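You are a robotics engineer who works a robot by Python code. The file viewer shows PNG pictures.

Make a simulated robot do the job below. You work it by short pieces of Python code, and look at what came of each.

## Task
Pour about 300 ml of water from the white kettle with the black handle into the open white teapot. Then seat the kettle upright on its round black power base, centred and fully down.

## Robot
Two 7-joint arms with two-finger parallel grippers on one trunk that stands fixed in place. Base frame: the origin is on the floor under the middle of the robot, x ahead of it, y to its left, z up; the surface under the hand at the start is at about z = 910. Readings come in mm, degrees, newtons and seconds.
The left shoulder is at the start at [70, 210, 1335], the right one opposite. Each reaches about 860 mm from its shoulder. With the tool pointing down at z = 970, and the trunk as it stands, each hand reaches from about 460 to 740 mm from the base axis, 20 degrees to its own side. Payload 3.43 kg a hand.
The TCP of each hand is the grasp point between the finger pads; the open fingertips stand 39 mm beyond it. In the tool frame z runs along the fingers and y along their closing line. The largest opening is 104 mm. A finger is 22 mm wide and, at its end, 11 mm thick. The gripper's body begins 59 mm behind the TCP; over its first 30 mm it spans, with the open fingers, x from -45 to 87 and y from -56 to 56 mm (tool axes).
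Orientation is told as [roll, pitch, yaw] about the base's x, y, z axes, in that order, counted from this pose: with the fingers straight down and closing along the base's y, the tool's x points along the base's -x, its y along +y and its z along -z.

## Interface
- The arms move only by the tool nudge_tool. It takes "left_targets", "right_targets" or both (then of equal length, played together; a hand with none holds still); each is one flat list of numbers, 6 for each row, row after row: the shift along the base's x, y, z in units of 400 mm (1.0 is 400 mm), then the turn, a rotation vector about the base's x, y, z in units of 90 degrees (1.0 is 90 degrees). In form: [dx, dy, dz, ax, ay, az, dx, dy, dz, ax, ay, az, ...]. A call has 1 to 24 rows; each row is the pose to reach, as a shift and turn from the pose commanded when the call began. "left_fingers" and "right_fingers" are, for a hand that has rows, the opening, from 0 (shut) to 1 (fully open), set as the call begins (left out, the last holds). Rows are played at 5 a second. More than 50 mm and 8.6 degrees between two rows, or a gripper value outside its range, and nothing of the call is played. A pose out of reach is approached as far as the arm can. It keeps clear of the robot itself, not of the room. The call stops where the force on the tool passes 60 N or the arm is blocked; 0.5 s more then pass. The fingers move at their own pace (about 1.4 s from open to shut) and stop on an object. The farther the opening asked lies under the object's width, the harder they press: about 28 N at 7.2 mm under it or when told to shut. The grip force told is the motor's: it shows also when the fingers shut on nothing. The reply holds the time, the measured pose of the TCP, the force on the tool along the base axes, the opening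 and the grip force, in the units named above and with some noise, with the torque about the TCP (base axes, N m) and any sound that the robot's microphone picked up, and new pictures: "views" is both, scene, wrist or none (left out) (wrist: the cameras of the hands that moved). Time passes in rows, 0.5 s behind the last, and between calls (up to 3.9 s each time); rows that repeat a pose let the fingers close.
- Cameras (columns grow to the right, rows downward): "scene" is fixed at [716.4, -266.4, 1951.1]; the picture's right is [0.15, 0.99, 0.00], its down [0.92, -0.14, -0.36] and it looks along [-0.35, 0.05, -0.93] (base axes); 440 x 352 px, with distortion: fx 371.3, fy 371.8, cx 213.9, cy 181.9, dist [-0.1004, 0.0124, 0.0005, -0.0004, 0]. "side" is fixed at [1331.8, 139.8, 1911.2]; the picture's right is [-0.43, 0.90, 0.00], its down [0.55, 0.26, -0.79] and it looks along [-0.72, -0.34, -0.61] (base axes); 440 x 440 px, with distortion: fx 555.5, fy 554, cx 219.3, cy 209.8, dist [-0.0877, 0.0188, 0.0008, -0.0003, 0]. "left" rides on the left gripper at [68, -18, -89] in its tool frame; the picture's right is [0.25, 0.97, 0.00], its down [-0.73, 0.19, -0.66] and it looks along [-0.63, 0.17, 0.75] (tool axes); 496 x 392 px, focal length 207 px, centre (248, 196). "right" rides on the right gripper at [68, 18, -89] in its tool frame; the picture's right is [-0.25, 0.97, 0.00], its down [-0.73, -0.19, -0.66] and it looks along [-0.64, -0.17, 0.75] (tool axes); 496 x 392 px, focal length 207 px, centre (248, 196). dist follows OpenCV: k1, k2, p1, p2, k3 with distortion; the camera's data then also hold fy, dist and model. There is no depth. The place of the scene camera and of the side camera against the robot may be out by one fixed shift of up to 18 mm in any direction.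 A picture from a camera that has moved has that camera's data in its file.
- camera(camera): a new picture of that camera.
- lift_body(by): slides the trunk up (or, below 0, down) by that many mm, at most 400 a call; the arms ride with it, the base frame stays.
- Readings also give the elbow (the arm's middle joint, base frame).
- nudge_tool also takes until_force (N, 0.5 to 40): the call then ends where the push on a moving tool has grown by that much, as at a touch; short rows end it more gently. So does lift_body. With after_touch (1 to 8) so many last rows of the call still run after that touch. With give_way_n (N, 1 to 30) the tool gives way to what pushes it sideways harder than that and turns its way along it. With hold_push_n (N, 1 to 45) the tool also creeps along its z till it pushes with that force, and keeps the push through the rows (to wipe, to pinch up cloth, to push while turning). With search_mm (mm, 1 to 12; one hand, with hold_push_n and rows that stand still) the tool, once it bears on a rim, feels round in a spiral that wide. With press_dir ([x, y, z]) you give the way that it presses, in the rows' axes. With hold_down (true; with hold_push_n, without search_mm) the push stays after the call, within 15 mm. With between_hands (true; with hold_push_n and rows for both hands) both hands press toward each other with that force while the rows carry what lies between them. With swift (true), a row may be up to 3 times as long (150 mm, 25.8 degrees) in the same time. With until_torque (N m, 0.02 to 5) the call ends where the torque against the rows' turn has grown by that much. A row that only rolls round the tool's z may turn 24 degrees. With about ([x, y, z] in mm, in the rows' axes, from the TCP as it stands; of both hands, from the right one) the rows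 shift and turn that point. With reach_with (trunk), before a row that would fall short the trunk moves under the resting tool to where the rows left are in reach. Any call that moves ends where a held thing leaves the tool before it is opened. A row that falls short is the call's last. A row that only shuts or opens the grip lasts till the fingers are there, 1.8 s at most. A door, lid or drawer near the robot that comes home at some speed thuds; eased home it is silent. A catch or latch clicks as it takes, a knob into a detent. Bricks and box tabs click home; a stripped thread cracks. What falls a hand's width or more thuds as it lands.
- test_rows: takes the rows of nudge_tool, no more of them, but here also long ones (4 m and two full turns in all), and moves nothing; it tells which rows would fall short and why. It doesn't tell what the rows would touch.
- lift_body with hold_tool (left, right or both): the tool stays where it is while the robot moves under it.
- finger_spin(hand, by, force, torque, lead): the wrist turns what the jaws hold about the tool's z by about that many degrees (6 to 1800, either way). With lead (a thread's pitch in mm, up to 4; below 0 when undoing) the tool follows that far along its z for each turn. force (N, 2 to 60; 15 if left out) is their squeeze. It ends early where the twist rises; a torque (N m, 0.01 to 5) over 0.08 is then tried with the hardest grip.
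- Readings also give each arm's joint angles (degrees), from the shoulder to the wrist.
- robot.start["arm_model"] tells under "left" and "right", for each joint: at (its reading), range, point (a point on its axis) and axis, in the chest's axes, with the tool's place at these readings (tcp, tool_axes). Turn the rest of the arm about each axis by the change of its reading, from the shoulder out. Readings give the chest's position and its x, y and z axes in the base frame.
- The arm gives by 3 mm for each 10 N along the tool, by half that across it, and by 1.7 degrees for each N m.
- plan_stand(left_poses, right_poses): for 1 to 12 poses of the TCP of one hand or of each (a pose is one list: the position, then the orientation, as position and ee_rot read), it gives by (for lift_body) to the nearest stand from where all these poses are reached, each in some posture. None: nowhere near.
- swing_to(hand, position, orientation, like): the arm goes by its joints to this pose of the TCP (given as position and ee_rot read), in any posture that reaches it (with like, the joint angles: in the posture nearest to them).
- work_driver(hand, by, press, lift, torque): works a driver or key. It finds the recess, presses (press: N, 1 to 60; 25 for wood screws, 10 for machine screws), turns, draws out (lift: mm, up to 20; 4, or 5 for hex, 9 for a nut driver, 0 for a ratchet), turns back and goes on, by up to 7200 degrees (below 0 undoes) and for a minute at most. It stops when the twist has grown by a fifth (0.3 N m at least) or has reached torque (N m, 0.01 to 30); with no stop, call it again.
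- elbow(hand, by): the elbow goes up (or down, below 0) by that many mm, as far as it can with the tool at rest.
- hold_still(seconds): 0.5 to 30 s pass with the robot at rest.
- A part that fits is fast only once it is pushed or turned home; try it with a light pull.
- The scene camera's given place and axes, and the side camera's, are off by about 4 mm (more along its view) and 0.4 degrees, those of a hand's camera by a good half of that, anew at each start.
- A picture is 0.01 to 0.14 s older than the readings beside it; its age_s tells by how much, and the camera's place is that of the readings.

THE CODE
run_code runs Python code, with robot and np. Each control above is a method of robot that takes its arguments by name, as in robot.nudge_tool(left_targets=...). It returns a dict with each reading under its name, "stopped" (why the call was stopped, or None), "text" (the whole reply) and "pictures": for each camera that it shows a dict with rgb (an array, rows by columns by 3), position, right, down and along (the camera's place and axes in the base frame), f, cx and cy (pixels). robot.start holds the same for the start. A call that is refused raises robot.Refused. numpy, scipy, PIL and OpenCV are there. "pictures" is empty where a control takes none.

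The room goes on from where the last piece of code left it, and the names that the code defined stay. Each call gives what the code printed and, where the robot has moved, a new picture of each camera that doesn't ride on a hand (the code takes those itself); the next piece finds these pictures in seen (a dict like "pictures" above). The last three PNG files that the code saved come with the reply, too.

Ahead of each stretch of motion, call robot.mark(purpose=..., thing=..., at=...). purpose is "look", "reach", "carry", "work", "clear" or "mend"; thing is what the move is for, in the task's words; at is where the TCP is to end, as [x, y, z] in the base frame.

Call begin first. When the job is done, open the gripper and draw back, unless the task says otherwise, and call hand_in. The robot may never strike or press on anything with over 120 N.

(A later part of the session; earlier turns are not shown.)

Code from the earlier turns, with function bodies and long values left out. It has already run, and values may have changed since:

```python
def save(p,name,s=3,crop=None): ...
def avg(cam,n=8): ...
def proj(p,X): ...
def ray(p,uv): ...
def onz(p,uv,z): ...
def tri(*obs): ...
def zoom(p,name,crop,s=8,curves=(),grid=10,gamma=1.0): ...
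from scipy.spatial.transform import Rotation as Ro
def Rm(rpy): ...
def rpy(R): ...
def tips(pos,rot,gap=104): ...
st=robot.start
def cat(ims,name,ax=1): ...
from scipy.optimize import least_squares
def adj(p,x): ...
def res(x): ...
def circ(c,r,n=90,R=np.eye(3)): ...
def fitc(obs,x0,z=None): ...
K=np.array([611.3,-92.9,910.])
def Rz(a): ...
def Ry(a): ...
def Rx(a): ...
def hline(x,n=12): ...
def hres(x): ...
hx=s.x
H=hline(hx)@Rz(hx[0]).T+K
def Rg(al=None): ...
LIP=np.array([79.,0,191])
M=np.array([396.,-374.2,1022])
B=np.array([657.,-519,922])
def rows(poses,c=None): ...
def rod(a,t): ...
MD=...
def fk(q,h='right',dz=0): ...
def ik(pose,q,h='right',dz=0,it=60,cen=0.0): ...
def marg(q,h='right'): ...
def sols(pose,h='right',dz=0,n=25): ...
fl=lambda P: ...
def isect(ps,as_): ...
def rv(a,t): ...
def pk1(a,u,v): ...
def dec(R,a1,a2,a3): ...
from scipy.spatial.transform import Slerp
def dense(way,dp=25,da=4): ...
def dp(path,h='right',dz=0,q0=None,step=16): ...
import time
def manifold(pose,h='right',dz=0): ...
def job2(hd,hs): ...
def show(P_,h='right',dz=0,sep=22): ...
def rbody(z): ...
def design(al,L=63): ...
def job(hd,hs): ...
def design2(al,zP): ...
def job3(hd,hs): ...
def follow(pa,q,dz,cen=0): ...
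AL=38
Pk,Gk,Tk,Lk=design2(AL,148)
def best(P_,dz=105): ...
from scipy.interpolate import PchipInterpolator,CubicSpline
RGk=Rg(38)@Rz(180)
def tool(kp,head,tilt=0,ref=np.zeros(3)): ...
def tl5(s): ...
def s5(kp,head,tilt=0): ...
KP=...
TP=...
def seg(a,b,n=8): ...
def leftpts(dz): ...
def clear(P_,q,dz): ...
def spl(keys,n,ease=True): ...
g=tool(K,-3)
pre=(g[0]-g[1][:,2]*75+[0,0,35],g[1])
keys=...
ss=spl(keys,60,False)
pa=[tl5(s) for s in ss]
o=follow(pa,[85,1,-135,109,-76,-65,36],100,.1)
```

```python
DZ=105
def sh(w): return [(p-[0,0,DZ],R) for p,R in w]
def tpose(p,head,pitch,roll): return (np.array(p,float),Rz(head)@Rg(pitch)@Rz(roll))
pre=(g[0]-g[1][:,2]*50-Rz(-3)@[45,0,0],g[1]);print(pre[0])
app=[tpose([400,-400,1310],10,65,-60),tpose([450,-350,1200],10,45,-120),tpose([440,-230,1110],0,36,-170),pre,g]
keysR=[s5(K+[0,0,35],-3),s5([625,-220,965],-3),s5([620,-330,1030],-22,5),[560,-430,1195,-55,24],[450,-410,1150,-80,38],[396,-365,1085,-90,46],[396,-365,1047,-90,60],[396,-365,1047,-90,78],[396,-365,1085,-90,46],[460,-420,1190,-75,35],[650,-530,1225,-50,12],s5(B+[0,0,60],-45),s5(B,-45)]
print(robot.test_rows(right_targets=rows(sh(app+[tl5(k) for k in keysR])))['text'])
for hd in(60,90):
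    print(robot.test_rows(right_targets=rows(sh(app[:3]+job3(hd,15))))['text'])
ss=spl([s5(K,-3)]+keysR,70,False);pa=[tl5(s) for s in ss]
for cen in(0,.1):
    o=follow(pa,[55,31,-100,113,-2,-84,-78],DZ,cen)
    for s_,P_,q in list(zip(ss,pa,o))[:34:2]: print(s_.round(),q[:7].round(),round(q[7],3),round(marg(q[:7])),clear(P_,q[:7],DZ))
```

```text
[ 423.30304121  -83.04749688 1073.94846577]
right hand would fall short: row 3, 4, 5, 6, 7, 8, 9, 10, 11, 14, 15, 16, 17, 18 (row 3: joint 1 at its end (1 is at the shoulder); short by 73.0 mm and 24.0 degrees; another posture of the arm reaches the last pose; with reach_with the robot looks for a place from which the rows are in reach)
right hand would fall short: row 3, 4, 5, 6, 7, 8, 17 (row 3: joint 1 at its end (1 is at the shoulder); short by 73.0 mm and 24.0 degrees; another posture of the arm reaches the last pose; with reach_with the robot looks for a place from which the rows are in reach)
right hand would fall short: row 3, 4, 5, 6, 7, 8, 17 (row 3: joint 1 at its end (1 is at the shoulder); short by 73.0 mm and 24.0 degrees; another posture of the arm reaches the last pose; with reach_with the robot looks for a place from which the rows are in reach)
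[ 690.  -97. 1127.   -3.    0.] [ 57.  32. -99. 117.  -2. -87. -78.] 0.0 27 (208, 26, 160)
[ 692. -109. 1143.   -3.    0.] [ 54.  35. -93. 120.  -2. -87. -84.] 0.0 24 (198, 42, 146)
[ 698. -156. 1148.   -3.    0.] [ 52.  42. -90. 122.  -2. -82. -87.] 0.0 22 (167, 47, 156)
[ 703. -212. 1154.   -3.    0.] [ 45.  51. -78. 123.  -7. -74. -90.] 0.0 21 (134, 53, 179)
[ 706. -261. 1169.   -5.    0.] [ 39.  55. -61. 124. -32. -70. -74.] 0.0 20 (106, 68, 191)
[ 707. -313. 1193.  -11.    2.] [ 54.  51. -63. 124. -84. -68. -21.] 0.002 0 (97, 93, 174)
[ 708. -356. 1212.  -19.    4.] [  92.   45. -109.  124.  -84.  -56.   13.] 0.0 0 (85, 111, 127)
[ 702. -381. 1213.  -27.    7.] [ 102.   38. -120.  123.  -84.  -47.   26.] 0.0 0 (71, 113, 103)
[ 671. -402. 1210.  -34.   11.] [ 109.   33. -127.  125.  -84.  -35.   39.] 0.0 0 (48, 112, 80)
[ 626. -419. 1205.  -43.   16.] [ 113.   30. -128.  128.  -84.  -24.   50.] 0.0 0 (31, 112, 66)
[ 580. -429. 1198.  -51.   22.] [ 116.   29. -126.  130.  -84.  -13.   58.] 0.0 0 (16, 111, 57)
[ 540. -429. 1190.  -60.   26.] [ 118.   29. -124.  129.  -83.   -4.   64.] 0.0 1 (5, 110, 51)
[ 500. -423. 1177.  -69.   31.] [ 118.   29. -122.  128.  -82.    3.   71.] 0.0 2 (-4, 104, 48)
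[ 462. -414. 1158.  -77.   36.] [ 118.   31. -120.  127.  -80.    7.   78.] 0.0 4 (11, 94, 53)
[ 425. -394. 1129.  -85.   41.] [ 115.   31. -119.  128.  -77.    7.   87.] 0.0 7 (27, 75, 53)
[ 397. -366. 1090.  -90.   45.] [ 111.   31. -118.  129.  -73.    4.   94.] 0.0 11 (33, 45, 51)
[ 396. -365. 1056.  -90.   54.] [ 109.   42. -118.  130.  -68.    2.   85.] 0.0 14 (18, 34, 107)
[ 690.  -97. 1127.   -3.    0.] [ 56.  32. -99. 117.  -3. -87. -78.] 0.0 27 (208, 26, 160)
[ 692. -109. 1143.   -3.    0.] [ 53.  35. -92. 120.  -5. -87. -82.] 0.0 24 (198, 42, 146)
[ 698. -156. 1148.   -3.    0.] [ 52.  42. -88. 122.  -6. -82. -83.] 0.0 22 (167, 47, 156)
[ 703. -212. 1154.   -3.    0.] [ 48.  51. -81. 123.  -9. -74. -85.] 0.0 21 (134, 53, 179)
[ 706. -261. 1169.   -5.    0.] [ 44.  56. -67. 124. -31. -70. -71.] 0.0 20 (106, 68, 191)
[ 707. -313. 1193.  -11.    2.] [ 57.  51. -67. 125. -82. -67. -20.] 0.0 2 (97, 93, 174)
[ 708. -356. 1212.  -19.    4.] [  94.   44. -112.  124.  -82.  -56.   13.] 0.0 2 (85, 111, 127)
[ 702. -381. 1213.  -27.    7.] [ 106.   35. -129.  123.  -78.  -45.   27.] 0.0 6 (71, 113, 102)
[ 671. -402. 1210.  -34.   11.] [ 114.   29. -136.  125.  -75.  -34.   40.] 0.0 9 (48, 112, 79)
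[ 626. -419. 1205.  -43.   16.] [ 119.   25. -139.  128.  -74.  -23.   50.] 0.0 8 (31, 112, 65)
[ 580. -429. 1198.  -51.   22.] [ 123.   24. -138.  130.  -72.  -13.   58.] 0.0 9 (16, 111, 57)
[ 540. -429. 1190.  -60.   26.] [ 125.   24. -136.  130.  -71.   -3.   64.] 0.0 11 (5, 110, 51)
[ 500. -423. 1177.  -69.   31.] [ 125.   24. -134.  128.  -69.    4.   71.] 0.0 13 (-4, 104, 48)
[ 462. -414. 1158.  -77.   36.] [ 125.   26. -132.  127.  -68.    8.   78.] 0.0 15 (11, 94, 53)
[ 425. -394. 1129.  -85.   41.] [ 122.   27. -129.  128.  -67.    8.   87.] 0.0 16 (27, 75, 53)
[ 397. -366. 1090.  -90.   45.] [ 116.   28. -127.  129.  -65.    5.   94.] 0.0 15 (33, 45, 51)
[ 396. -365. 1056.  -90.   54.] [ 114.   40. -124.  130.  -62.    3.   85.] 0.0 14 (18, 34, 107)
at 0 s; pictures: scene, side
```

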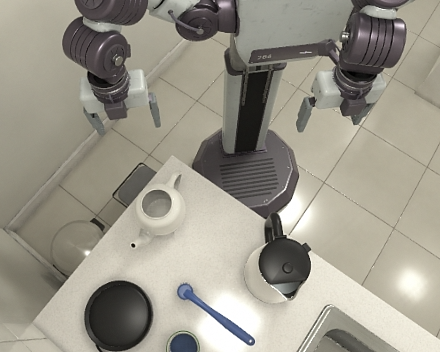

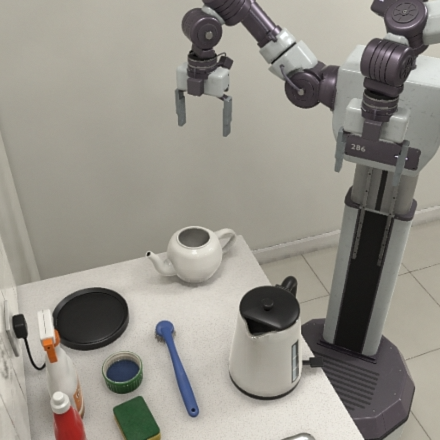

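```python
from scipy.sparse import lil_matrix
TPc=np.array([c for c,r in TP]);TPr=np.array([r for c,r in TP]);LP=leftpts(DZ);LPc=np.array([c for c,r in LP]);LPr=np.array([r for c,r in LP])
OBc=np.array([[623,-335,920],[660,-297,920],[700,-257,915],[762,-358,920],[870,-415,960],[870,-415,1050],[870,-415,1130]]);OBr=np.array([24,14,14,52,45,45,55])
rgR=MD['right']['rg']
def feat(q):
    p,R,J,_=fk(q,'right',DZ);Rk=R@RGk.T;kp=(KP-Gk)@Rk.T+p
    ct=(np.linalg.norm(kp[:,None]-TPc,axis=2)-TPr).min();co=(np.linalg.norm(kp[:,None]-OBc,axis=2)-OBr).min()
    arm=np.vstack([seg(J[1],J[3]),seg(J[3],J[4]),seg(J[4],J[5],3),seg(J[5],p-R[:,2]*80,4)])
    cl=(np.linalg.norm(arm[:,None]-LPc,axis=2)-LPr).min()-55
    hd,ti,ro=Ro.from_matrix(Rk).as_euler('ZYX',degrees=True)
    return np.r_[p+Rk@(LIP-Gk),hd,ti,ro,ct,co,cl,kp[:,2].min()-910,p]
def optpath(Q0,sa,sb,qa=None,maxn=60):
    N=len(Q0)
    def rs(x):
        Q=x.reshape(N,7);F=np.array([feat(q) for q in Q]);blocks=[]
        X=np.c_[Q*[1,1,1,1,1,.7,.7]*.6,F[:,:3]*.25,F[:,10:]*.25,F[:,3:5]*1.2]
        for i in range(N):
            f=F[i];dl=np.linalg.norm(f[:2]-M[:2]);tmax=38+9*np.exp(-(dl/35)**2)
            r=[f[5]*15,max(0,34-f[6])*2,max(0,28-f[7])*2,max(0,60-f[8])*1,max(0,32-f[9])*3,max(0,f[4]-tmax)*6,max(0,-f[4])*6]
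            r+=list(np.maximum(0,16-np.minimum(Q[i]-rgR[:,0],rgR[:,1]-Q[i]))*1.5)
            a,b=max(i-1,0),min(i+1,N-1)
            r+=list(X[b]-X[i])+list((X[b]-2*X[i]+X[a])*(2.5 if 0<i<N-1 else 0))
            r+=list((f[:5]-(sa if i==0 else sb))*np.array([10,10,10,30,30])*(i in(0,N-1)))
            r+=list((Q[i]-qa)*3*(i==0))
            blocks.append(r)
        return np.array(blocks).ravel()
    nb=len(rs(Q0.ravel()))//N;Sp=lil_matrix((nb*N,7*N))
    for i in range(N): Sp[nb*i:nb*(i+1),7*max(i-1,0):7*min(i+2,N)]=1
    s=least_squares(rs,Q0.ravel(),jac_sparsity=Sp,max_nfev=maxn);Q=s.x.reshape(N,7);return Q,np.array([feat(q) for q in Q]),s.cost
t=time.time()
sa=s5(K+[0,0,35],-3);sb=np.array([396,-362,1085,-85,46.])
Q1,F1,c=optpath(o[:31:2,:7],sa,sb,o[1,:7]);print(c,time.time()-t)
np.set_printoptions(suppress=True,linewidth=200)
for q,f in zip(Q1,F1): print(q.round(),round(marg(q)),f[:10].round())
```

```text
2885.970477325681 4.916576385498047
[ 54.  32. -95. 118.  -4. -88. -80.] 26 [ 690.  -97. 1136.   -3.    0.   -0.  207.   98.  151.   35.]
[  61.   37. -100.  120.  -17.  -82.  -64.] 24 [ 692. -121. 1134.   -0.   -0.    0.  189.   73.  161.   32.]
[  69.   40. -106.  121.  -30.  -76.  -49.] 23 [ 696. -145. 1133.    1.    1.    0.  168.   54.  160.   32.]
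[  78.   41. -112.  122.  -42.  -69.  -34.] 22 [ 698. -170. 1132.    1.    4.    0.  145.   41.  149.   32.]
[  86.   40. -117.  124.  -52.  -62.  -20.] 20 [ 699. -196. 1132.   -0.    8.    0.  120.   36.  133.   32.]
[  94.   38. -121.  125.  -60.  -53.   -6.] 19 [ 697. -222. 1132.   -3.   13.    0.   96.   34.  114.   35.]
[ 101.   36. -124.  126.  -65.  -42.    5.] 18 [ 690. -248. 1133.   -8.   18.    0.   73.   38.   94.   41.]
[ 107.   33. -126.  126.  -68.  -32.   15.] 16 [ 677. -274. 1136.  -15.   23.    0.   56.   49.   78.   50.]
[ 112.   31. -127.  126.  -69.  -21.   24.] 15 [ 657. -299. 1140.  -23.   28.    0.   43.   70.   69.   61.]
[ 117.   29. -128.  125.  -69.  -11.   33.] 15 [ 632. -321. 1145.  -32.   32.    0.   36.   95.   63.   72.]
[ 120.   28. -128.  125.  -68.   -4.   41.] 16 [ 601. -342. 1148.  -41.   35.    0.   33.  119.   59.   82.]
[ 122.   28. -128.  125.  -68.    2.   51.] 16 [ 564. -359. 1148.  -51.   38.    0.   33.  140.   57.   87.]
[ 122.   28. -128.  127.  -68.    4.   61.] 16 [ 523. -373. 1143.  -60.   39.    0.   33.  155.   54.   85.]
[ 122.   27. -129.  129.  -67.    5.   73.] 15 [ 479. -380. 1132.  -69.   40.    0.   32.  169.   51.   76.]
[ 120.   27. -129.  132.  -65.    4.   84.] 12 [ 434. -376. 1112.  -78.   43.    0.   33.  186.   50.   62.]
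[ 118.   28. -128.  133.  -62.    2.   93.] 11 [ 396. -362. 1085.  -85.   46.   -0.   35.  202.   53.   43.]
at 0 s; pictures: none, as the robot has not moved
```

```python
qp,e=ik(pre,[52,32,-95,133,-3,-103,-80],'right',DZ);print(qp.round(),e,pre[0],rpy(pre[1]))
q0=np.array(st['right_joint angles'])
for u in np.linspace(0,1,11):
    p,R,J,_=fk(q0+(qp-q0)*u,'right',DZ);print(round(u,1),p.round(),R[:,2].round(2),J[3].round(),J[4].round(),J[5].round())
```

```text
[  55.   30. -104.  129.  -16. -102.  -60.] 1.9626946501948884e-07 [ 423.30304121  -83.04749688 1073.94846577] [  0.  52. 177.]
0.0 [ 308. -381. 1431.] [ 0. -0. -1.] [  80. -466. 1687.] [ 268. -342. 1682.] [ 308. -381. 1630.]
0.1 [ 337. -419. 1375.] [ 0.16  0.06 -0.99] [  68. -509. 1633.] [ 268. -405. 1632.] [ 305. -431. 1572.]
0.2 [ 368. -437. 1313.] [ 0.3   0.1  -0.95] [  66. -540. 1572.] [ 271. -447. 1568.] [ 307. -457. 1503.]
0.3 [ 398. -431. 1251.] [ 0.42  0.13 -0.9 ] [  76. -559. 1508.] [ 280. -465. 1497.] [ 314. -457. 1430.]
0.4 [ 428. -403. 1193.] [ 0.52  0.15 -0.84] [  96. -565. 1444.] [ 293. -457. 1425.] [ 324. -432. 1361.]
0.5 [ 452. -356. 1144.] [ 0.59  0.15 -0.79] [ 126. -557. 1386.] [ 309. -427. 1360.] [ 334. -386. 1302.]
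0.6 [ 468. -297. 1107.] [ 0.64  0.14 -0.75] [ 164. -537. 1335.] [ 322. -379. 1307.] [ 339. -325. 1257.]
0.7 [ 472. -233. 1083.] [ 0.68  0.11 -0.72] [ 206. -505. 1295.] [ 330. -319. 1268.] [ 337. -255. 1227.]
0.8 [ 465. -171. 1070.] [ 0.71  0.07 -0.7 ] [ 250. -464. 1268.] [ 328. -254. 1241.] [ 323. -186. 1210.]
0.9 [ 447. -119. 1068.] [ 0.74  0.02 -0.67] [ 293. -415. 1253.] [ 317. -193. 1225.] [ 299. -124. 1201.]
1.0 [ 423.  -83. 1074.] [ 0.79 -0.04 -0.62] [ 330. -361. 1251.] [ 297. -141. 1216.] [ 266.  -75. 1197.]
at 0 s; pictures: none, as the robot has not moved
```

```python
FP=np.array([[x,s*y,z] for x in(-11,11) for s in(-1,1) for y in(52,63) for z in(39,20,0,-20)])
for pp in([420,-83,1130],[415,-110,1120],[410,-130,1110],[425,-95,1145]):
    P_=(np.array(pp,float),g[1]);qp,e=ik(P_,[48,34,-88,133,-3,-103,-85],'right',DZ);cl=[]
    for u in np.linspace(0,1,41):
        p,R,J,_=fk(q0+(qp-q0)*u,'right',DZ);F=FP@R.T+p
        cl.append((np.linalg.norm(F[:,None]-H,axis=2).min()-11,(np.linalg.norm(F[:,None]-TPc,axis=2)-TPr).min()))
    print(pp,qp.round(),round(e,4),np.min(cl,0).round());print('  ',follow(dense([P_,g],10),qp,DZ)[-1].round())
```

```text
[420, -83, 1130] [  50.   32.  -92.  137.   -9. -108.  -78.] 0.0002 [23. 81.]
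   [  60.   29. -104.  113.  -16.  -85.  -60.    0.]
[415, -110, 1120] [  51.   37.  -94.  139.  -13. -105.  -72.] 0.0002 [18. 63.]
   [  60.   29. -103.  113.  -19.  -85.  -58.    0.]
[410, -130, 1110] [  52.   40.  -97.  139.  -18. -102.  -65.] 0.0 [20. 44.]
   [  60.   29. -102.  113.  -22.  -85.  -56.    0.]
[425, -95, 1145] [  50.   34.  -89.  139.   -6. -108.  -84.] 0.0001 [38. 99.]
   [  60.   29. -104.  113.  -15.  -85.  -61.    0.]
at 0 s; pictures: none, as the robot has not moved
```

```python
pre=(np.array([428.,-88,1143]),g[1]);qp,e=ik(pre,[50,33,-90,137,-6,-108,-82],'right',DZ)
def rep(r,h='right'): print({k:r[k] for k in r if k.startswith(h) or k in('time','stopped','chest position') or 'sound' in k})
robot.mark(purpose='reach',thing='white kettle with the black handle',at=[float(v) for v in g[0].round()])
r=robot.lift_body(by=DZ);rep(r)
r=robot.swing_to(hand='right',position=[float(v) for v in pre[0]],orientation=[float(v) for v in rpy(pre[1])],like=[float(v) for v in qp]);print(r['text'])
R1=avg('right',4);save(R1,'a.png',2.5)
```

```text
{'stopped': None, 'time': 1.9, 'right_position': [312.7, -384.0, 1427.9], 'right_ee_rot': [0.0, 0.2, 0.0], 'right_ft_force': [0.0, 0.6, -0.6], 'right_wrist_torque': [-0.03, -0.01, -0.01], 'right_finger_gap': 104.1, 'right_gripper_force': 0.0, 'right_joint angles': [4.0, 131.9, 20.2, 125.3, -79.7, 46.9, 136.0], 'right_elbow': [82.1, -467.7, 1686.5], 'chest position': [4.5, -2.6, 1440.5]}
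Traceback (most recent call last):
  File "code24", line 6, in <module>
    r=robot.swing_to(hand='right',position=[float(v) for v in pre[0]],orientation=[float(v) for v in rpy(pre[1])],like=[float(v) for v in qp]);print(r['text'])
Refused: it found no way there; nothing moved
at 2 s; pictures: scene, side
```

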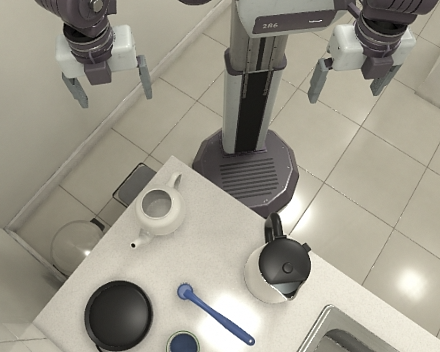

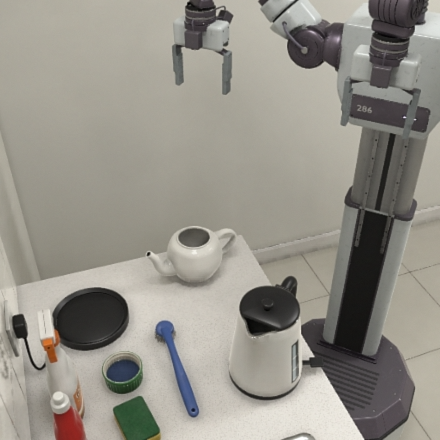

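```python
cmd=(np.array(r['right_position']),Rm(r['right_ee_rot']));q0=np.array(r['right_joint angles'])
KW=np.vstack([KP@Rz(-3).T+K,circ(K+[13,0,225],12,8)])
for pp,hd,pi in(([470,-88,1155],-3,38),([480,-100,1160],-3,38),([450,-150,1135],3,36),([455,-120,1140],3,34),([460,-190,1130],5,36),([450,-100,1135],3,32)):
    P_=tpose(pp,hd,pi,180);qp=follow(dense([g,P_],10),[55,31,-100,113,-2,-84,-78],DZ)[-1,:7];cl=[]
    for u in np.linspace(0,1,41):
        p,R,J,_=fk(q0+(qp-q0)*u,'right',DZ);F=FP@R.T+p;d=(P_[0]-cmd[0])/np.linalg.norm(P_[0]-cmd[0])
        cl.append((np.linalg.norm(F[:,None]-H,axis=2).min()-11,np.linalg.norm(F[:,None]-KW,axis=2).min(),(np.linalg.norm(F[:,None]-TPc,axis=2)-TPr).min(),-np.linalg.norm(np.cross(p-cmd[0],d))))
    print(pp,qp.round(),np.min(cl,0).round(),J[3].round())
print(robot.test_rows(right_targets=rows([pre]))['text'])
print(robot.test_rows(right_targets=rows([g]))['text'])
print(robot.plan_stand(right_poses=[[float(v) for v in np.r_[P_[0],rpy(P_[1])]] for P_ in(pre,g)])['text'])
```

```text
[470, -88, 1155] [  52.   33.  -87.  133.    7. -102.  -97.] [  47.   47.  142. -164.] [ 318. -378. 1248.]
[480, -100, 1160] [  50.   35.  -83.  133.    9. -100. -102.] [  44.   46.  154. -157.] [ 307. -389. 1244.]
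[450, -150, 1135] [  75.   44. -118.  139.   -7.  -88.  -65.] [  23.   36.   79. -139.] [ 331. -437. 1356.]
[455, -120, 1140] [  73.   38. -116.  137.   -5.  -93.  -67.] [  28.   45.   89. -149.] [ 348. -409. 1343.]
[460, -190, 1130] [ 100.   24. -147.  137.  -47.  -82.    5.] [  22.   29.   63. -150.] [ 399. -340. 1473.]
[450, -100, 1135] [  76.   32. -121.  136.   -6.  -97.  -59.] [  34.   45.   84. -158.] [ 372. -374. 1348.]
right hand would fall short: row 1 (row 1: joint 2, 4 at its end (1 is at the shoulder); short by 319.0 mm and 133.0 degrees; another posture of the arm reaches the last pose; with reach_with the robot looks for a place from which the rows are in reach)
right hand would fall short: row 1 (row 1: joint 2, 4 at its end (1 is at the shoulder); short by 356.0 mm and 121.0 degrees; another posture of the arm reaches the last pose; with reach_with the robot looks for a place from which the rows are in reach)
by: 0.0
at 2 s; pictures: scene, side
```

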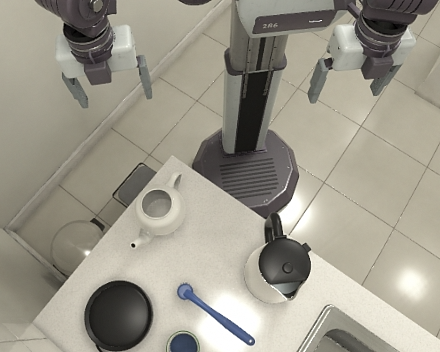

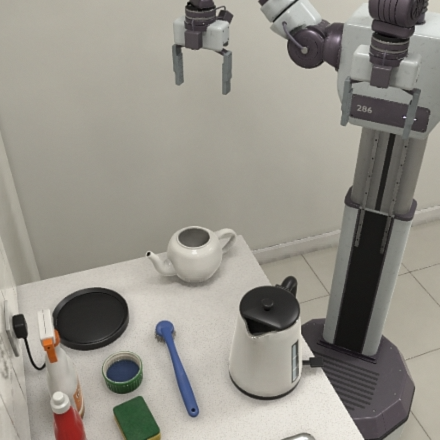

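```python
pre=tpose([472,-95,1155],-3,38,180);qp=follow(dense([g,pre],10),[55,31,-100,113,-2,-84,-78],DZ)[-1,:7];print(qp.round())
try:
    r=robot.swing_to(hand='right',position=[float(v) for v in pre[0]],orientation=[float(v) for v in rpy(pre[1])],like=[float(v) for v in qp]);print(r['text'])
    R1=avg('right',4);save(R1,'a.png',2.5)
except robot.Refused as e: print('refused',e)
```

```text
[  52.   34.  -87.  133.    8. -101.  -98.]
refused it found no way there; nothing moved
at 2 s; pictures: scene, side
```

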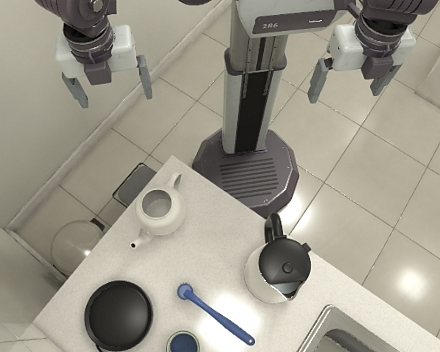

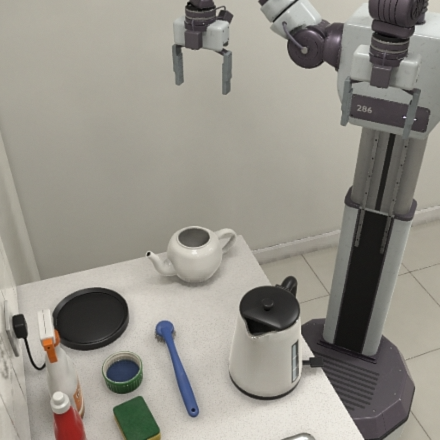

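```python
U=np.linspace(0,1,21)
def swingcheck(P_,qp):
    cl=[]
    for u in U:
        p,R,J,_=fk(q0+(qp-q0)*u,'right',DZ);F=FP@R.T+p;d=(P_[0]-cmd[0])/np.linalg.norm(P_[0]-cmd[0])
        cl.append((np.linalg.norm(F[:,None]-KW,axis=2).min(),(np.linalg.norm(F[:,None]-TPc,axis=2)-TPr).min(),-np.linalg.norm(np.cross(p-cmd[0],d)),-np.linalg.norm(p-cmd[0]-(P_[0]-cmd[0])*u)))
    return np.min(cl,0).round()
pre=tpose([455,-88,1105],-3,38,180)
for pp,hd,pi,ro in(([450,-180,1160],-3,36,180),([450,-240,1180],-3,36,180),([440,-290,1200],-5,36,180),([440,-290,1200],-5,36,-140),([450,-340,1230],-5,36,-120)):
    P_=tpose(pp,hd,pi,ro);Q,E=manifold(P_,'right',DZ);print(pp,ro)
    out=[]
    for q in Q[np.argsort(Q[:,2])]:
        if q[1]<85 and q[2]<10 and marg(q)>4 and all(np.abs(q-o_).max()>25 for o_ in out):
            out.append(q);f=follow(dense([P_,pre,g],10),q,DZ);print('   ',q.round(),swingcheck(P_,q),f[-1].round(),f[:,7].max().round(3))
```

```text
[450, -180, 1160] 180
[450, -240, 1180] 180
[440, -290, 1200] 180
[440, -290, 1200] -140
[450, -340, 1230] -120
at 2 s; pictures: none, as the robot has not moved
```

```python
pre=tpose([472,-95,1150],-3,38,180)
for pp,hd,pi,ro in(([472,-95,1155],-3,38,180),([480,-170,1170],-3,36,180),([490,-240,1190],-3,36,180),([500,-290,1200],-5,36,180),([490,-290,1200],-5,36,-140),([490,-340,1230],-5,36,-120)):
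    P_=tpose(pp,hd,pi,ro);Q,E=manifold(P_,'right',DZ);print(pp,ro)
    out=[]
    for q in Q[np.argsort(Q[:,2])]:
        if q[1]<85 and q[2]<10 and marg(q)>4 and all(np.abs(q-o_).max()>30 for o_ in out):
            out.append(q);f=follow(dense([P_,pre,g],10),q,DZ);print('   ',q.round(),swingcheck(P_,q),f[-1].round(),f[:,7].max().round(3))
```

```text
[472, -95, 1155] 180
    [  88.   19. -143.  133.   60. -101.  -99.] [  30.  197. -128. -143.] [  60.   24. -123.  110.   66.  -85. -123.    0.] 0.0
    [  69.   32. -113.  133.   30. -101.  -98.] [  49.  166. -149. -150.] [  62.   28. -117.  113.   28.  -85.  -93.    0.] 0.0
    [  48.   34.  -81.  133.    3. -101.  -98.] [  46.  139. -162. -162.] [  60.   30. -106.  113.   -9.  -85.  -65.    0.] 0.0
    [  28.   26.  -50.  133.  -26. -101.  -98.] [  34.  104. -169. -169.] [ 58.  27. -96. 112. -45. -85. -38.   0.] 0.0
    [  14.    9.  -23.  133.  -57. -101.  -98.] [  30.   67. -176. -176.] [ 58.  21. -92. 108. -82. -85.  -5.   0.] 0.0
[480, -170, 1170] 180
    [  90.   37. -143.  138.   47.  -90.  -95.] [  56.  171.  -98. -112.] [  61.   25. -122.  111.   56.  -85. -115.    0.] 0.0
    [  70.   47. -112.  138.   28.  -91. -101.] [  56.  166. -115. -118.] [  62.   28. -116.  113.   26.  -85.  -91.    0.] 0.0
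    [  48.   48.  -81.  138.   11.  -92. -106.] [  56.  162. -122. -123.] [  60.   30. -107.  113.   -6.  -85.  -67.    0.] 0.0
    [  25.   40.  -48.  138.   -7.  -92. -112.] [  56.  152. -120. -122.] [ 59.  28. -98. 112. -39. -85. -43.   0.] 0.0
    [   9.   21.  -18.  138.  -32.  -91. -119.] [  56.  136. -113. -119.] [ 58.  23. -92. 110. -70. -85. -16.   0.] 0.0
[490, -240, 1190] 180
    [ 111.   30. -143.  140.  -66.  -69.   22.] [  75.   63. -158. -169.] [  89.   -8. -147.  109.  -74.  -62.   49.    0.] 0.315
    [  67.   53. -115.  140.   80.  -83. -152.] [  86.  159. -124. -124.] [  61.   28. -118.  112.   34.  -85.  -98.    0.] 0.0
    [  44.   53.  -83.  140.   66.  -85. -158.] [  86.  159. -131. -131.] [  61.   30. -109.  113.    2.  -85.  -73.    0.] 0.0
    [  23.   46.  -53.  139.   52.  -86. -165.] [  86.  159. -134. -134.] [  59.   29. -101.  113.  -26.  -85.  -53.    0.] 0.0
[500, -290, 1200] 180
    [ 114.   54. -143.  136.  -33.  -63.  -29.] [ 104.   76. -121. -125.] [  89.   -8. -147.  109.  -74.  -62.   49.    0.] 0.249
    [  93.   62. -108.  137.  -57.  -63.  -25.] [ 118.   78. -142. -142.] [  89.   -8. -147.  109.  -74.  -62.   49.    0.] 0.249
    [ 70.  62. -78. 137. -74. -62. -23.] [ 118.   93. -151. -151.] [  89.   -8. -147.  109.  -74.  -62.   49.    0.] 0.249
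    [ 20.  39. -39. 137.  79. -90. 158.] [ 118.  162. -192. -199.] [  95.  -23. -147.  122.   69. -111.  172.    2.] 2.076
    [  9.  16.  -9. 137.  48. -92. 153.] [ 118.  162. -183. -188.] [  95.  -23. -147.  122.   69. -111.  172.    2.] 2.076
[490, -290, 1200] -140
    [ 114.   55. -143.  138.  -35.  -65.   12.] [ 128.   81. -122. -126.] [  89.   -8. -147.  109.  -74.  -62.   49.    0.] 0.37
    [  93.   61. -108.  139.  -61.  -64.   19.] [ 141.   71. -146. -146.] [  89.   -8. -147.  109.  -74.  -62.   49.    0.] 0.37
    [  20.   43.  -43.  139.   78.  -89. -157.] [ 141.  124. -184. -189.] [  59.   29. -101.  113.  -25.  -85.  -53.    0.] 0.0
    [   8.   21.  -13.  139.   50.  -92. -163.] [ 141.  124. -180. -183.] [ 58.  26. -94. 111. -53. -85. -32.   0.] 0.0
[490, -340, 1230] -120
    [ 124.   70. -143.  137.  -34.  -54.   16.] [ 205.  107. -114. -116.] [  89.   -8. -147.  109.  -74.  -62.   49.    0.] 0.355
    [ 100.   75. -111.  138.  -47.  -53.   18.] [ 214.  112. -121. -121.] [  89.   -8. -147.  109.  -74.  -62.   49.    0.] 0.355
    [ 75.  76. -80. 138. -57. -53.  19.] [ 214.  121. -118. -118.] [  89.   -8. -147.  109.  -74.  -62.   49.    0.] 0.355
    [ 52.  73. -50. 138. -69. -52.  20.] [ 214.  125. -110. -110.] [  89.   -8. -147.  109.  -74.  -62.   49.    0.] 0.355
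    [  16.   34.  -18.  138.   78. -101. -159.] [ 214.  138. -223. -235.] [ 59.  28. -98. 112. -37. -85. -45.   0.] 0.0
    [  14.   11.    7.  138.   48. -102. -162.] [ 214.  138. -218. -230.] [ 58.  25. -93. 110. -63. -85. -23.   0.] 0.0
at 2 s; pictures: none, as the robot has not moved
```

```python
def tryswing(P_,ql):
    qp,e=ik(P_,ql,'right',DZ);print(qp.round(),round(e,4),swingcheck(P_,qp))
    try:
        r=robot.swing_to(hand='right',position=[float(v) for v in P_[0]],orientation=[float(v) for v in rpy(P_[1])],like=[float(v) for v in qp]);print(r['text']);return r
    except robot.Refused as e: print('refused',e)
P1=tpose([480,-160,1165],-3,36,180)
r1=tryswing(P1,[55,46,-92,137,15,-92,-104])
if r1: R1=avg('right',4);save(R1,'a.png',2.5)
```

```text
[  56.   47.  -92.  137.   14.  -92. -101.] 0.0 [  52.  156. -127. -128.]
time: 7.4
left_position: [377.1, 10.2, 1451.6]
left_ee_rot: [0.0, 0.1, 0.0]
left_ft_force: [-0.1, 0.3, -0.5]
left_wrist_torque: [-0.01, -0.01, 0.02]
left_finger_gap: 104.0
left_gripper_force: 0.0
left_joint angles: [152.9, 8.5, -113.6, 109.8, -52.9, 53.8, -163.5]
left_elbow: [244.3, 233.5, 1748.3]
right_position: [480.1, -160.8, 1164.2]
right_ee_rot: [0.0, 54.0, 176.8]
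right_ft_force: [-0.1, -0.3, 0.8]
right_wrist_torque: [0.01, -0.01, 0.01]
right_finger_gap: 104.1
right_gripper_force: 0.1
right_joint angles: [55.6, 47.0, -91.2, 137.8, 11.6, -93.3, -99.0]
right_elbow: [287.3, -448.1, 1291.0]
trunk travel left (down, up): [-935.0, 5.0]
chest position: [5.4, -1.9, 1440.4]
chest axes: [[1.0, 0.0, -0.0031], [0.0, 1.0, 0.001], [0.0031, -0.001, 1.0]]
at 7 s; pictures: scene, side, a.png
```

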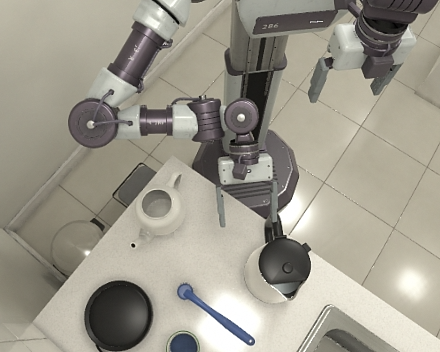

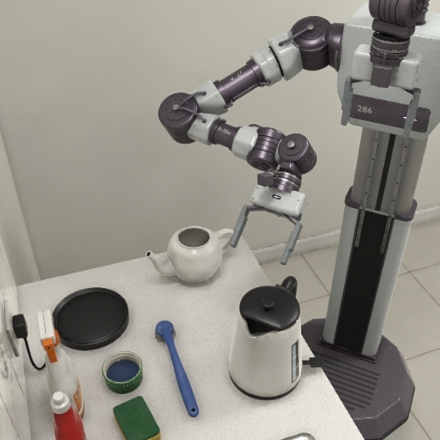

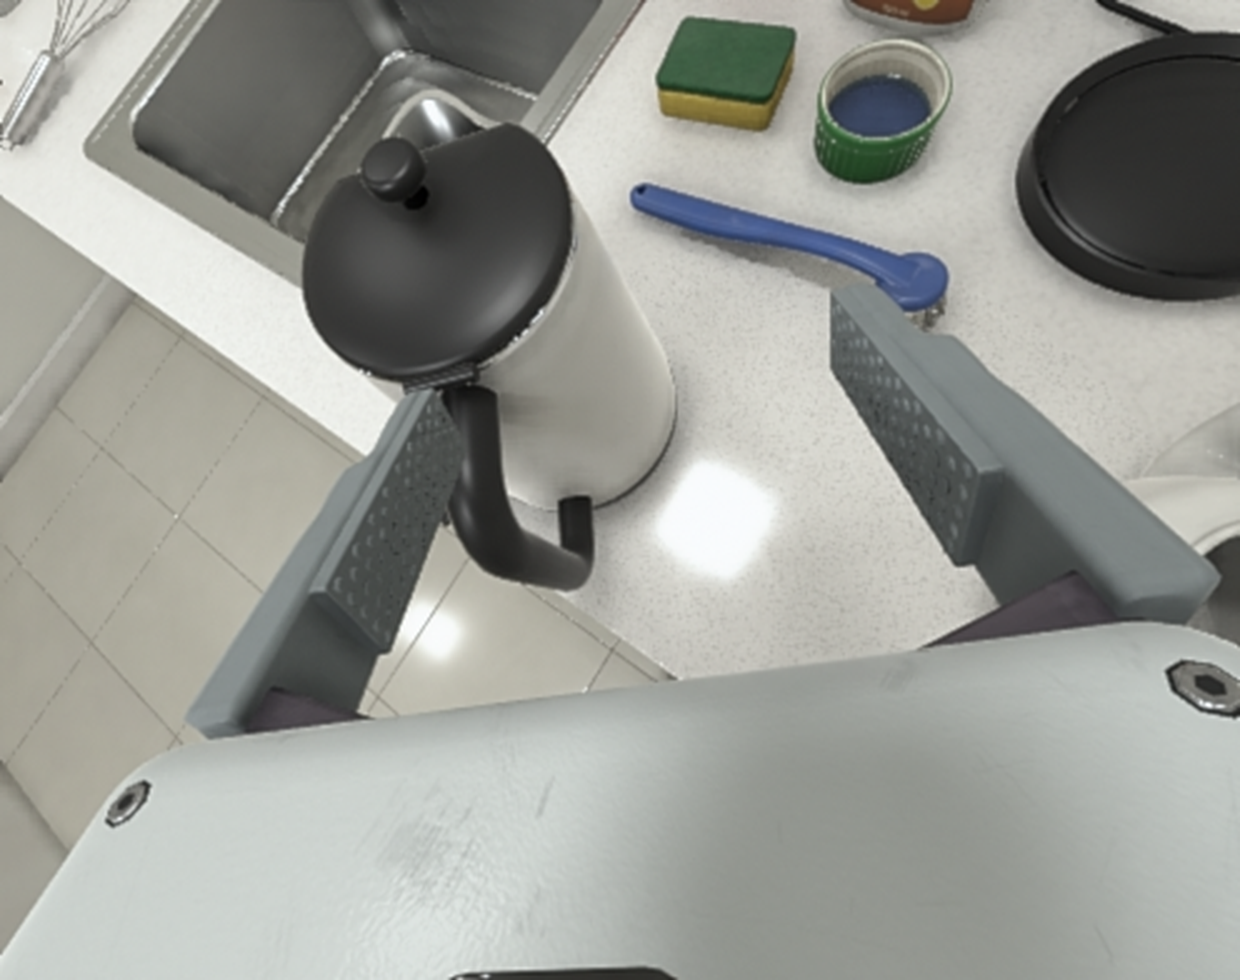

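```python
cmd=P1
pre=tpose([472,-86,1085],-3,38,180)
way=[tpose([470,-100,1140],-3,37,180),pre,g]+[tl5(f[:5]) for f in F1[[0,2,4,6,8,10,12,14,15]]]+[tl5(s) for s in([396,-365,1047,-85,60],[396,-365,1047,-85,78],[396,-365,1090,-85,46],[480,-395,1145,-69,40],[570,-430,1165,-52,35],[680,-500,1200,-42,15],s5(B+[0,0,50],-42),s5(B,-42))]
print(robot.test_rows(right_targets=rows(way))['text'])
zoom(R1,'a.png',(110,25,290,245),6,gamma=.7,grid=20,curves=[H[::4],circ(K,78)])
zoom(R1,'b.png',(240,0,496,140),6,gamma=.7,grid=10)
```

```text
every row is in reach
at 7 s; pictures: scene, side, a.png, b.png
```

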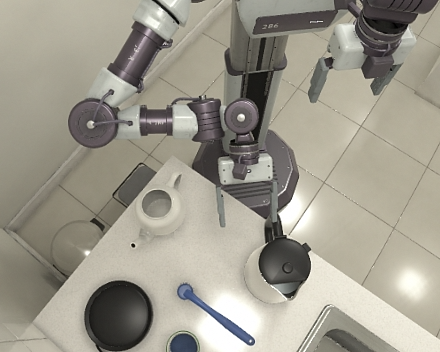

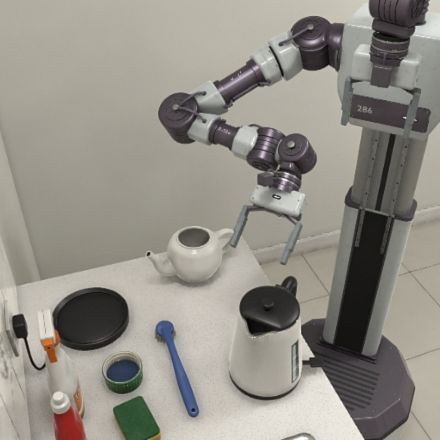

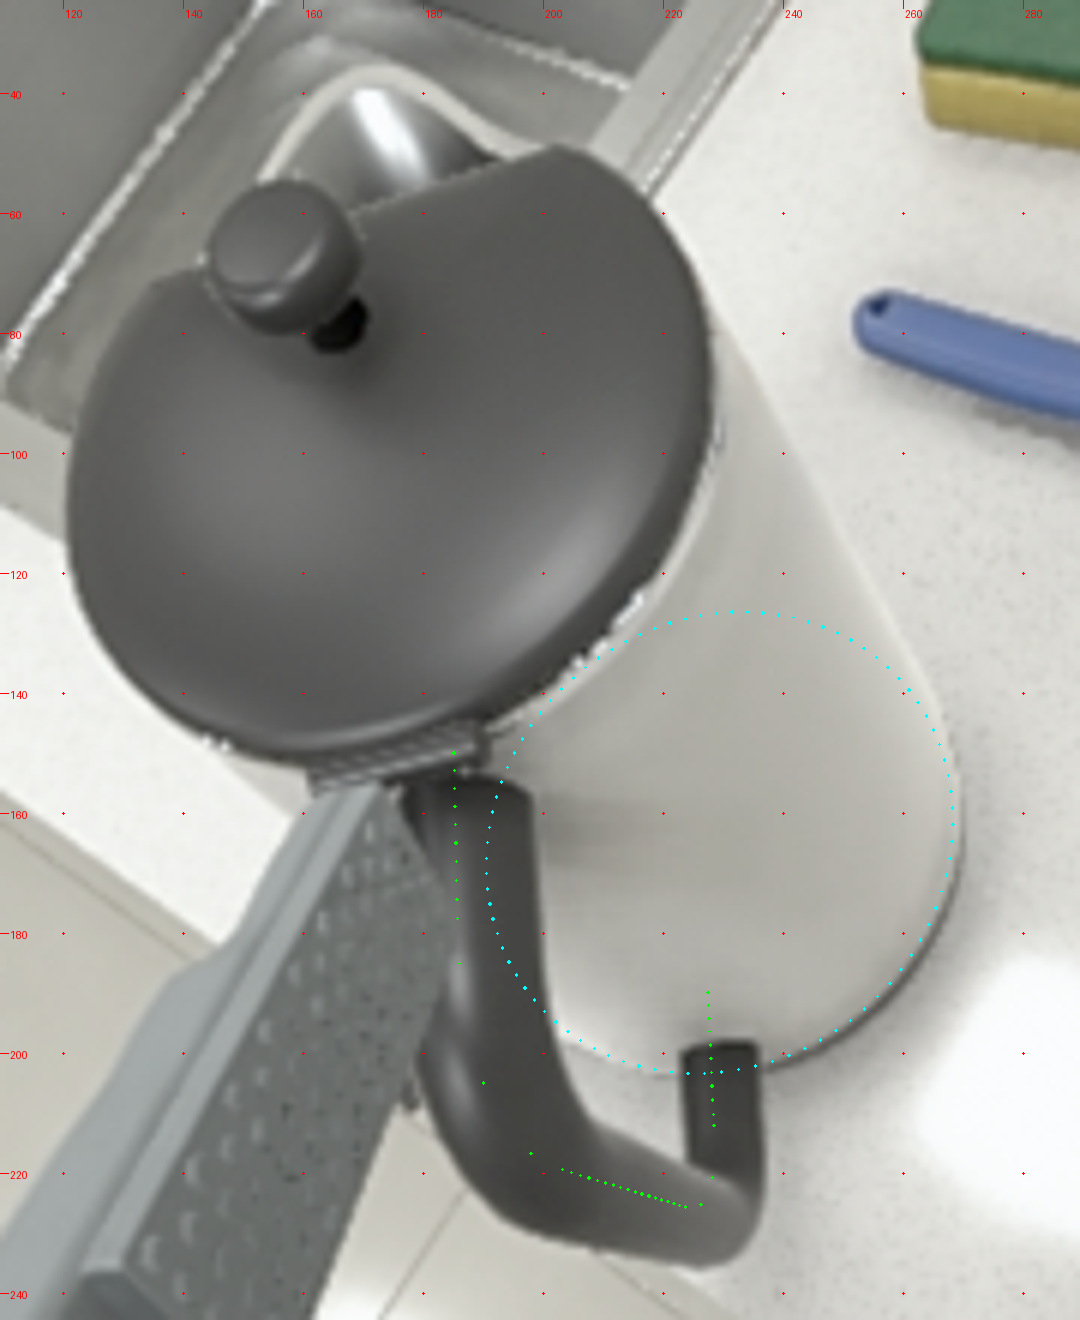

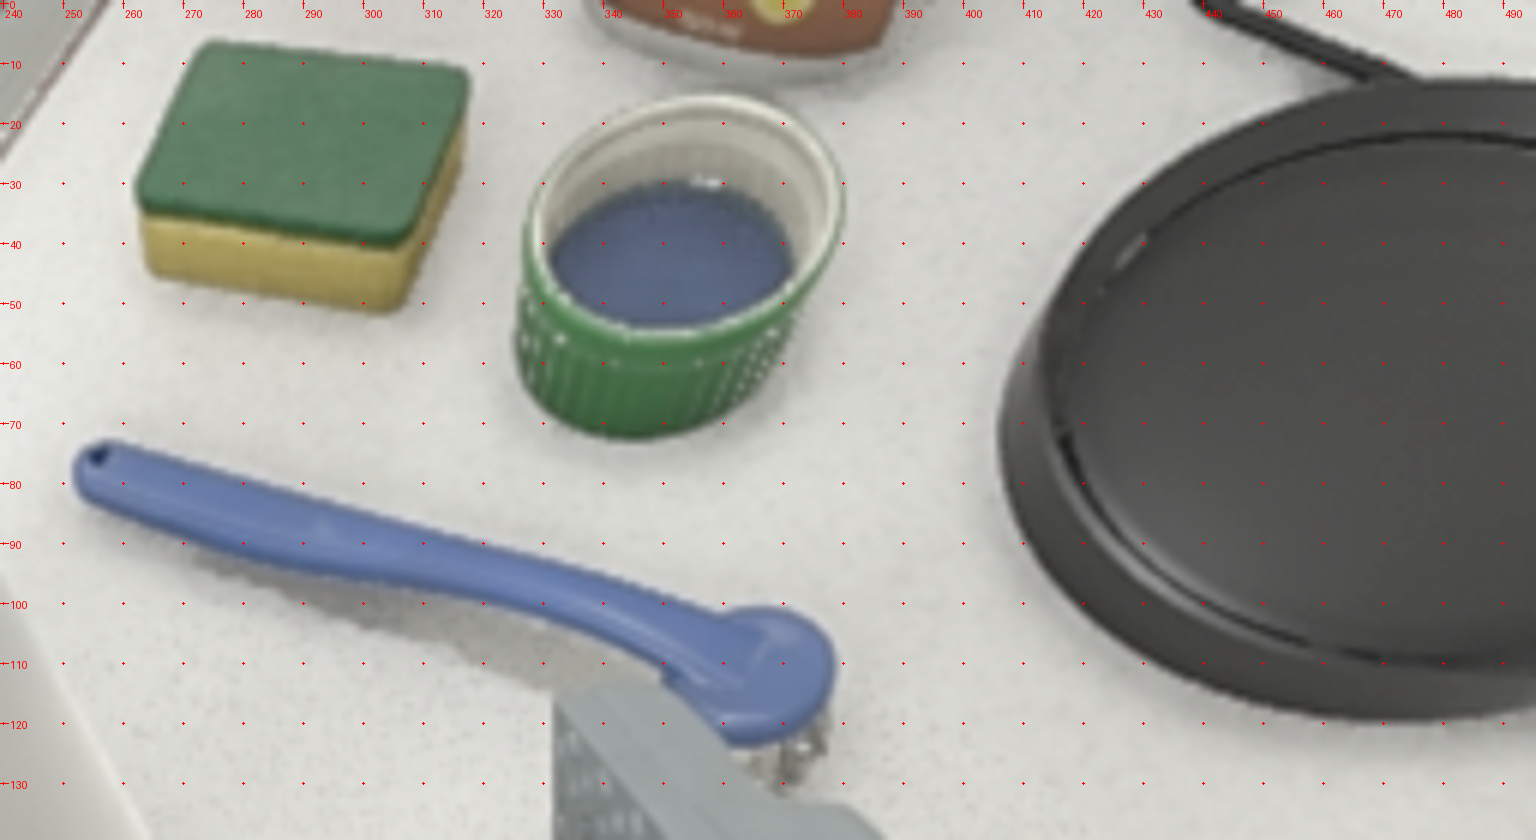

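```python
LOG=[]
def go(poses,**kw):
    global cmd
    r=robot.nudge_tool(right_targets=rows(poses),**kw);LOG.append(r)
    cmd=poses[-1] if not r['stopped'] else (np.array(r['right_position']),Rm(r['right_ee_rot']))
    return r
def curve(keys,n):
    ps=np.array([k[0] for k in keys]);d=np.r_[0,np.cumsum(np.linalg.norm(np.diff(ps,axis=0),axis=1))];u=np.arange(1,n+1)/n;u=u*u*(3-2*u)*d[-1]
    return list(zip(PchipInterpolator(d,ps)(u),Slerp(d,Ro.from_matrix([k[1] for k in keys]))(np.minimum(u,d[-1])).as_matrix()))
pre=(g[0]-g[1][:,2]*18,g[1])
r=go(curve([cmd,tpose([476,-108,1150],-3,37,180),tpose([476,-88,1110],-3,38,180),pre],10),right_fingers=.58);rep(r);print(pre[0])
r2=r;R2=avg('right',6);S2=avg('scene',4);D2=avg('side',4)
zoom(R2,'a.png',(110,0,390,290),4,gamma=.7,grid=20,curves=[H[::4],circ(K,78)])
```

```text
{'stopped': None, 'time': 10.1, 'right_position': [494.2, -85.6, 1054.2], 'right_ee_rot': [0.2, 51.8, 177.0], 'right_ft_force': [0.5, -0.3, 0.4], 'right_wrist_torque': [0.01, -0.01, 0.0], 'right_finger_gap': 60.4, 'right_gripper_force': 0.1, 'right_joint angles': [60.7, 29.8, -108.5, 117.4, -0.9, -89.0, -71.3], 'right_elbow': [345.1, -361.3, 1274.5], "right joints allow a turn about the tool's z of": [290.0, -140.0], 'chest position': [4.1, -1.4, 1440.6]}
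[ 493.42315626  -86.72233639 1054.24729856]
at 10 s; pictures: scene, side, a.png
```

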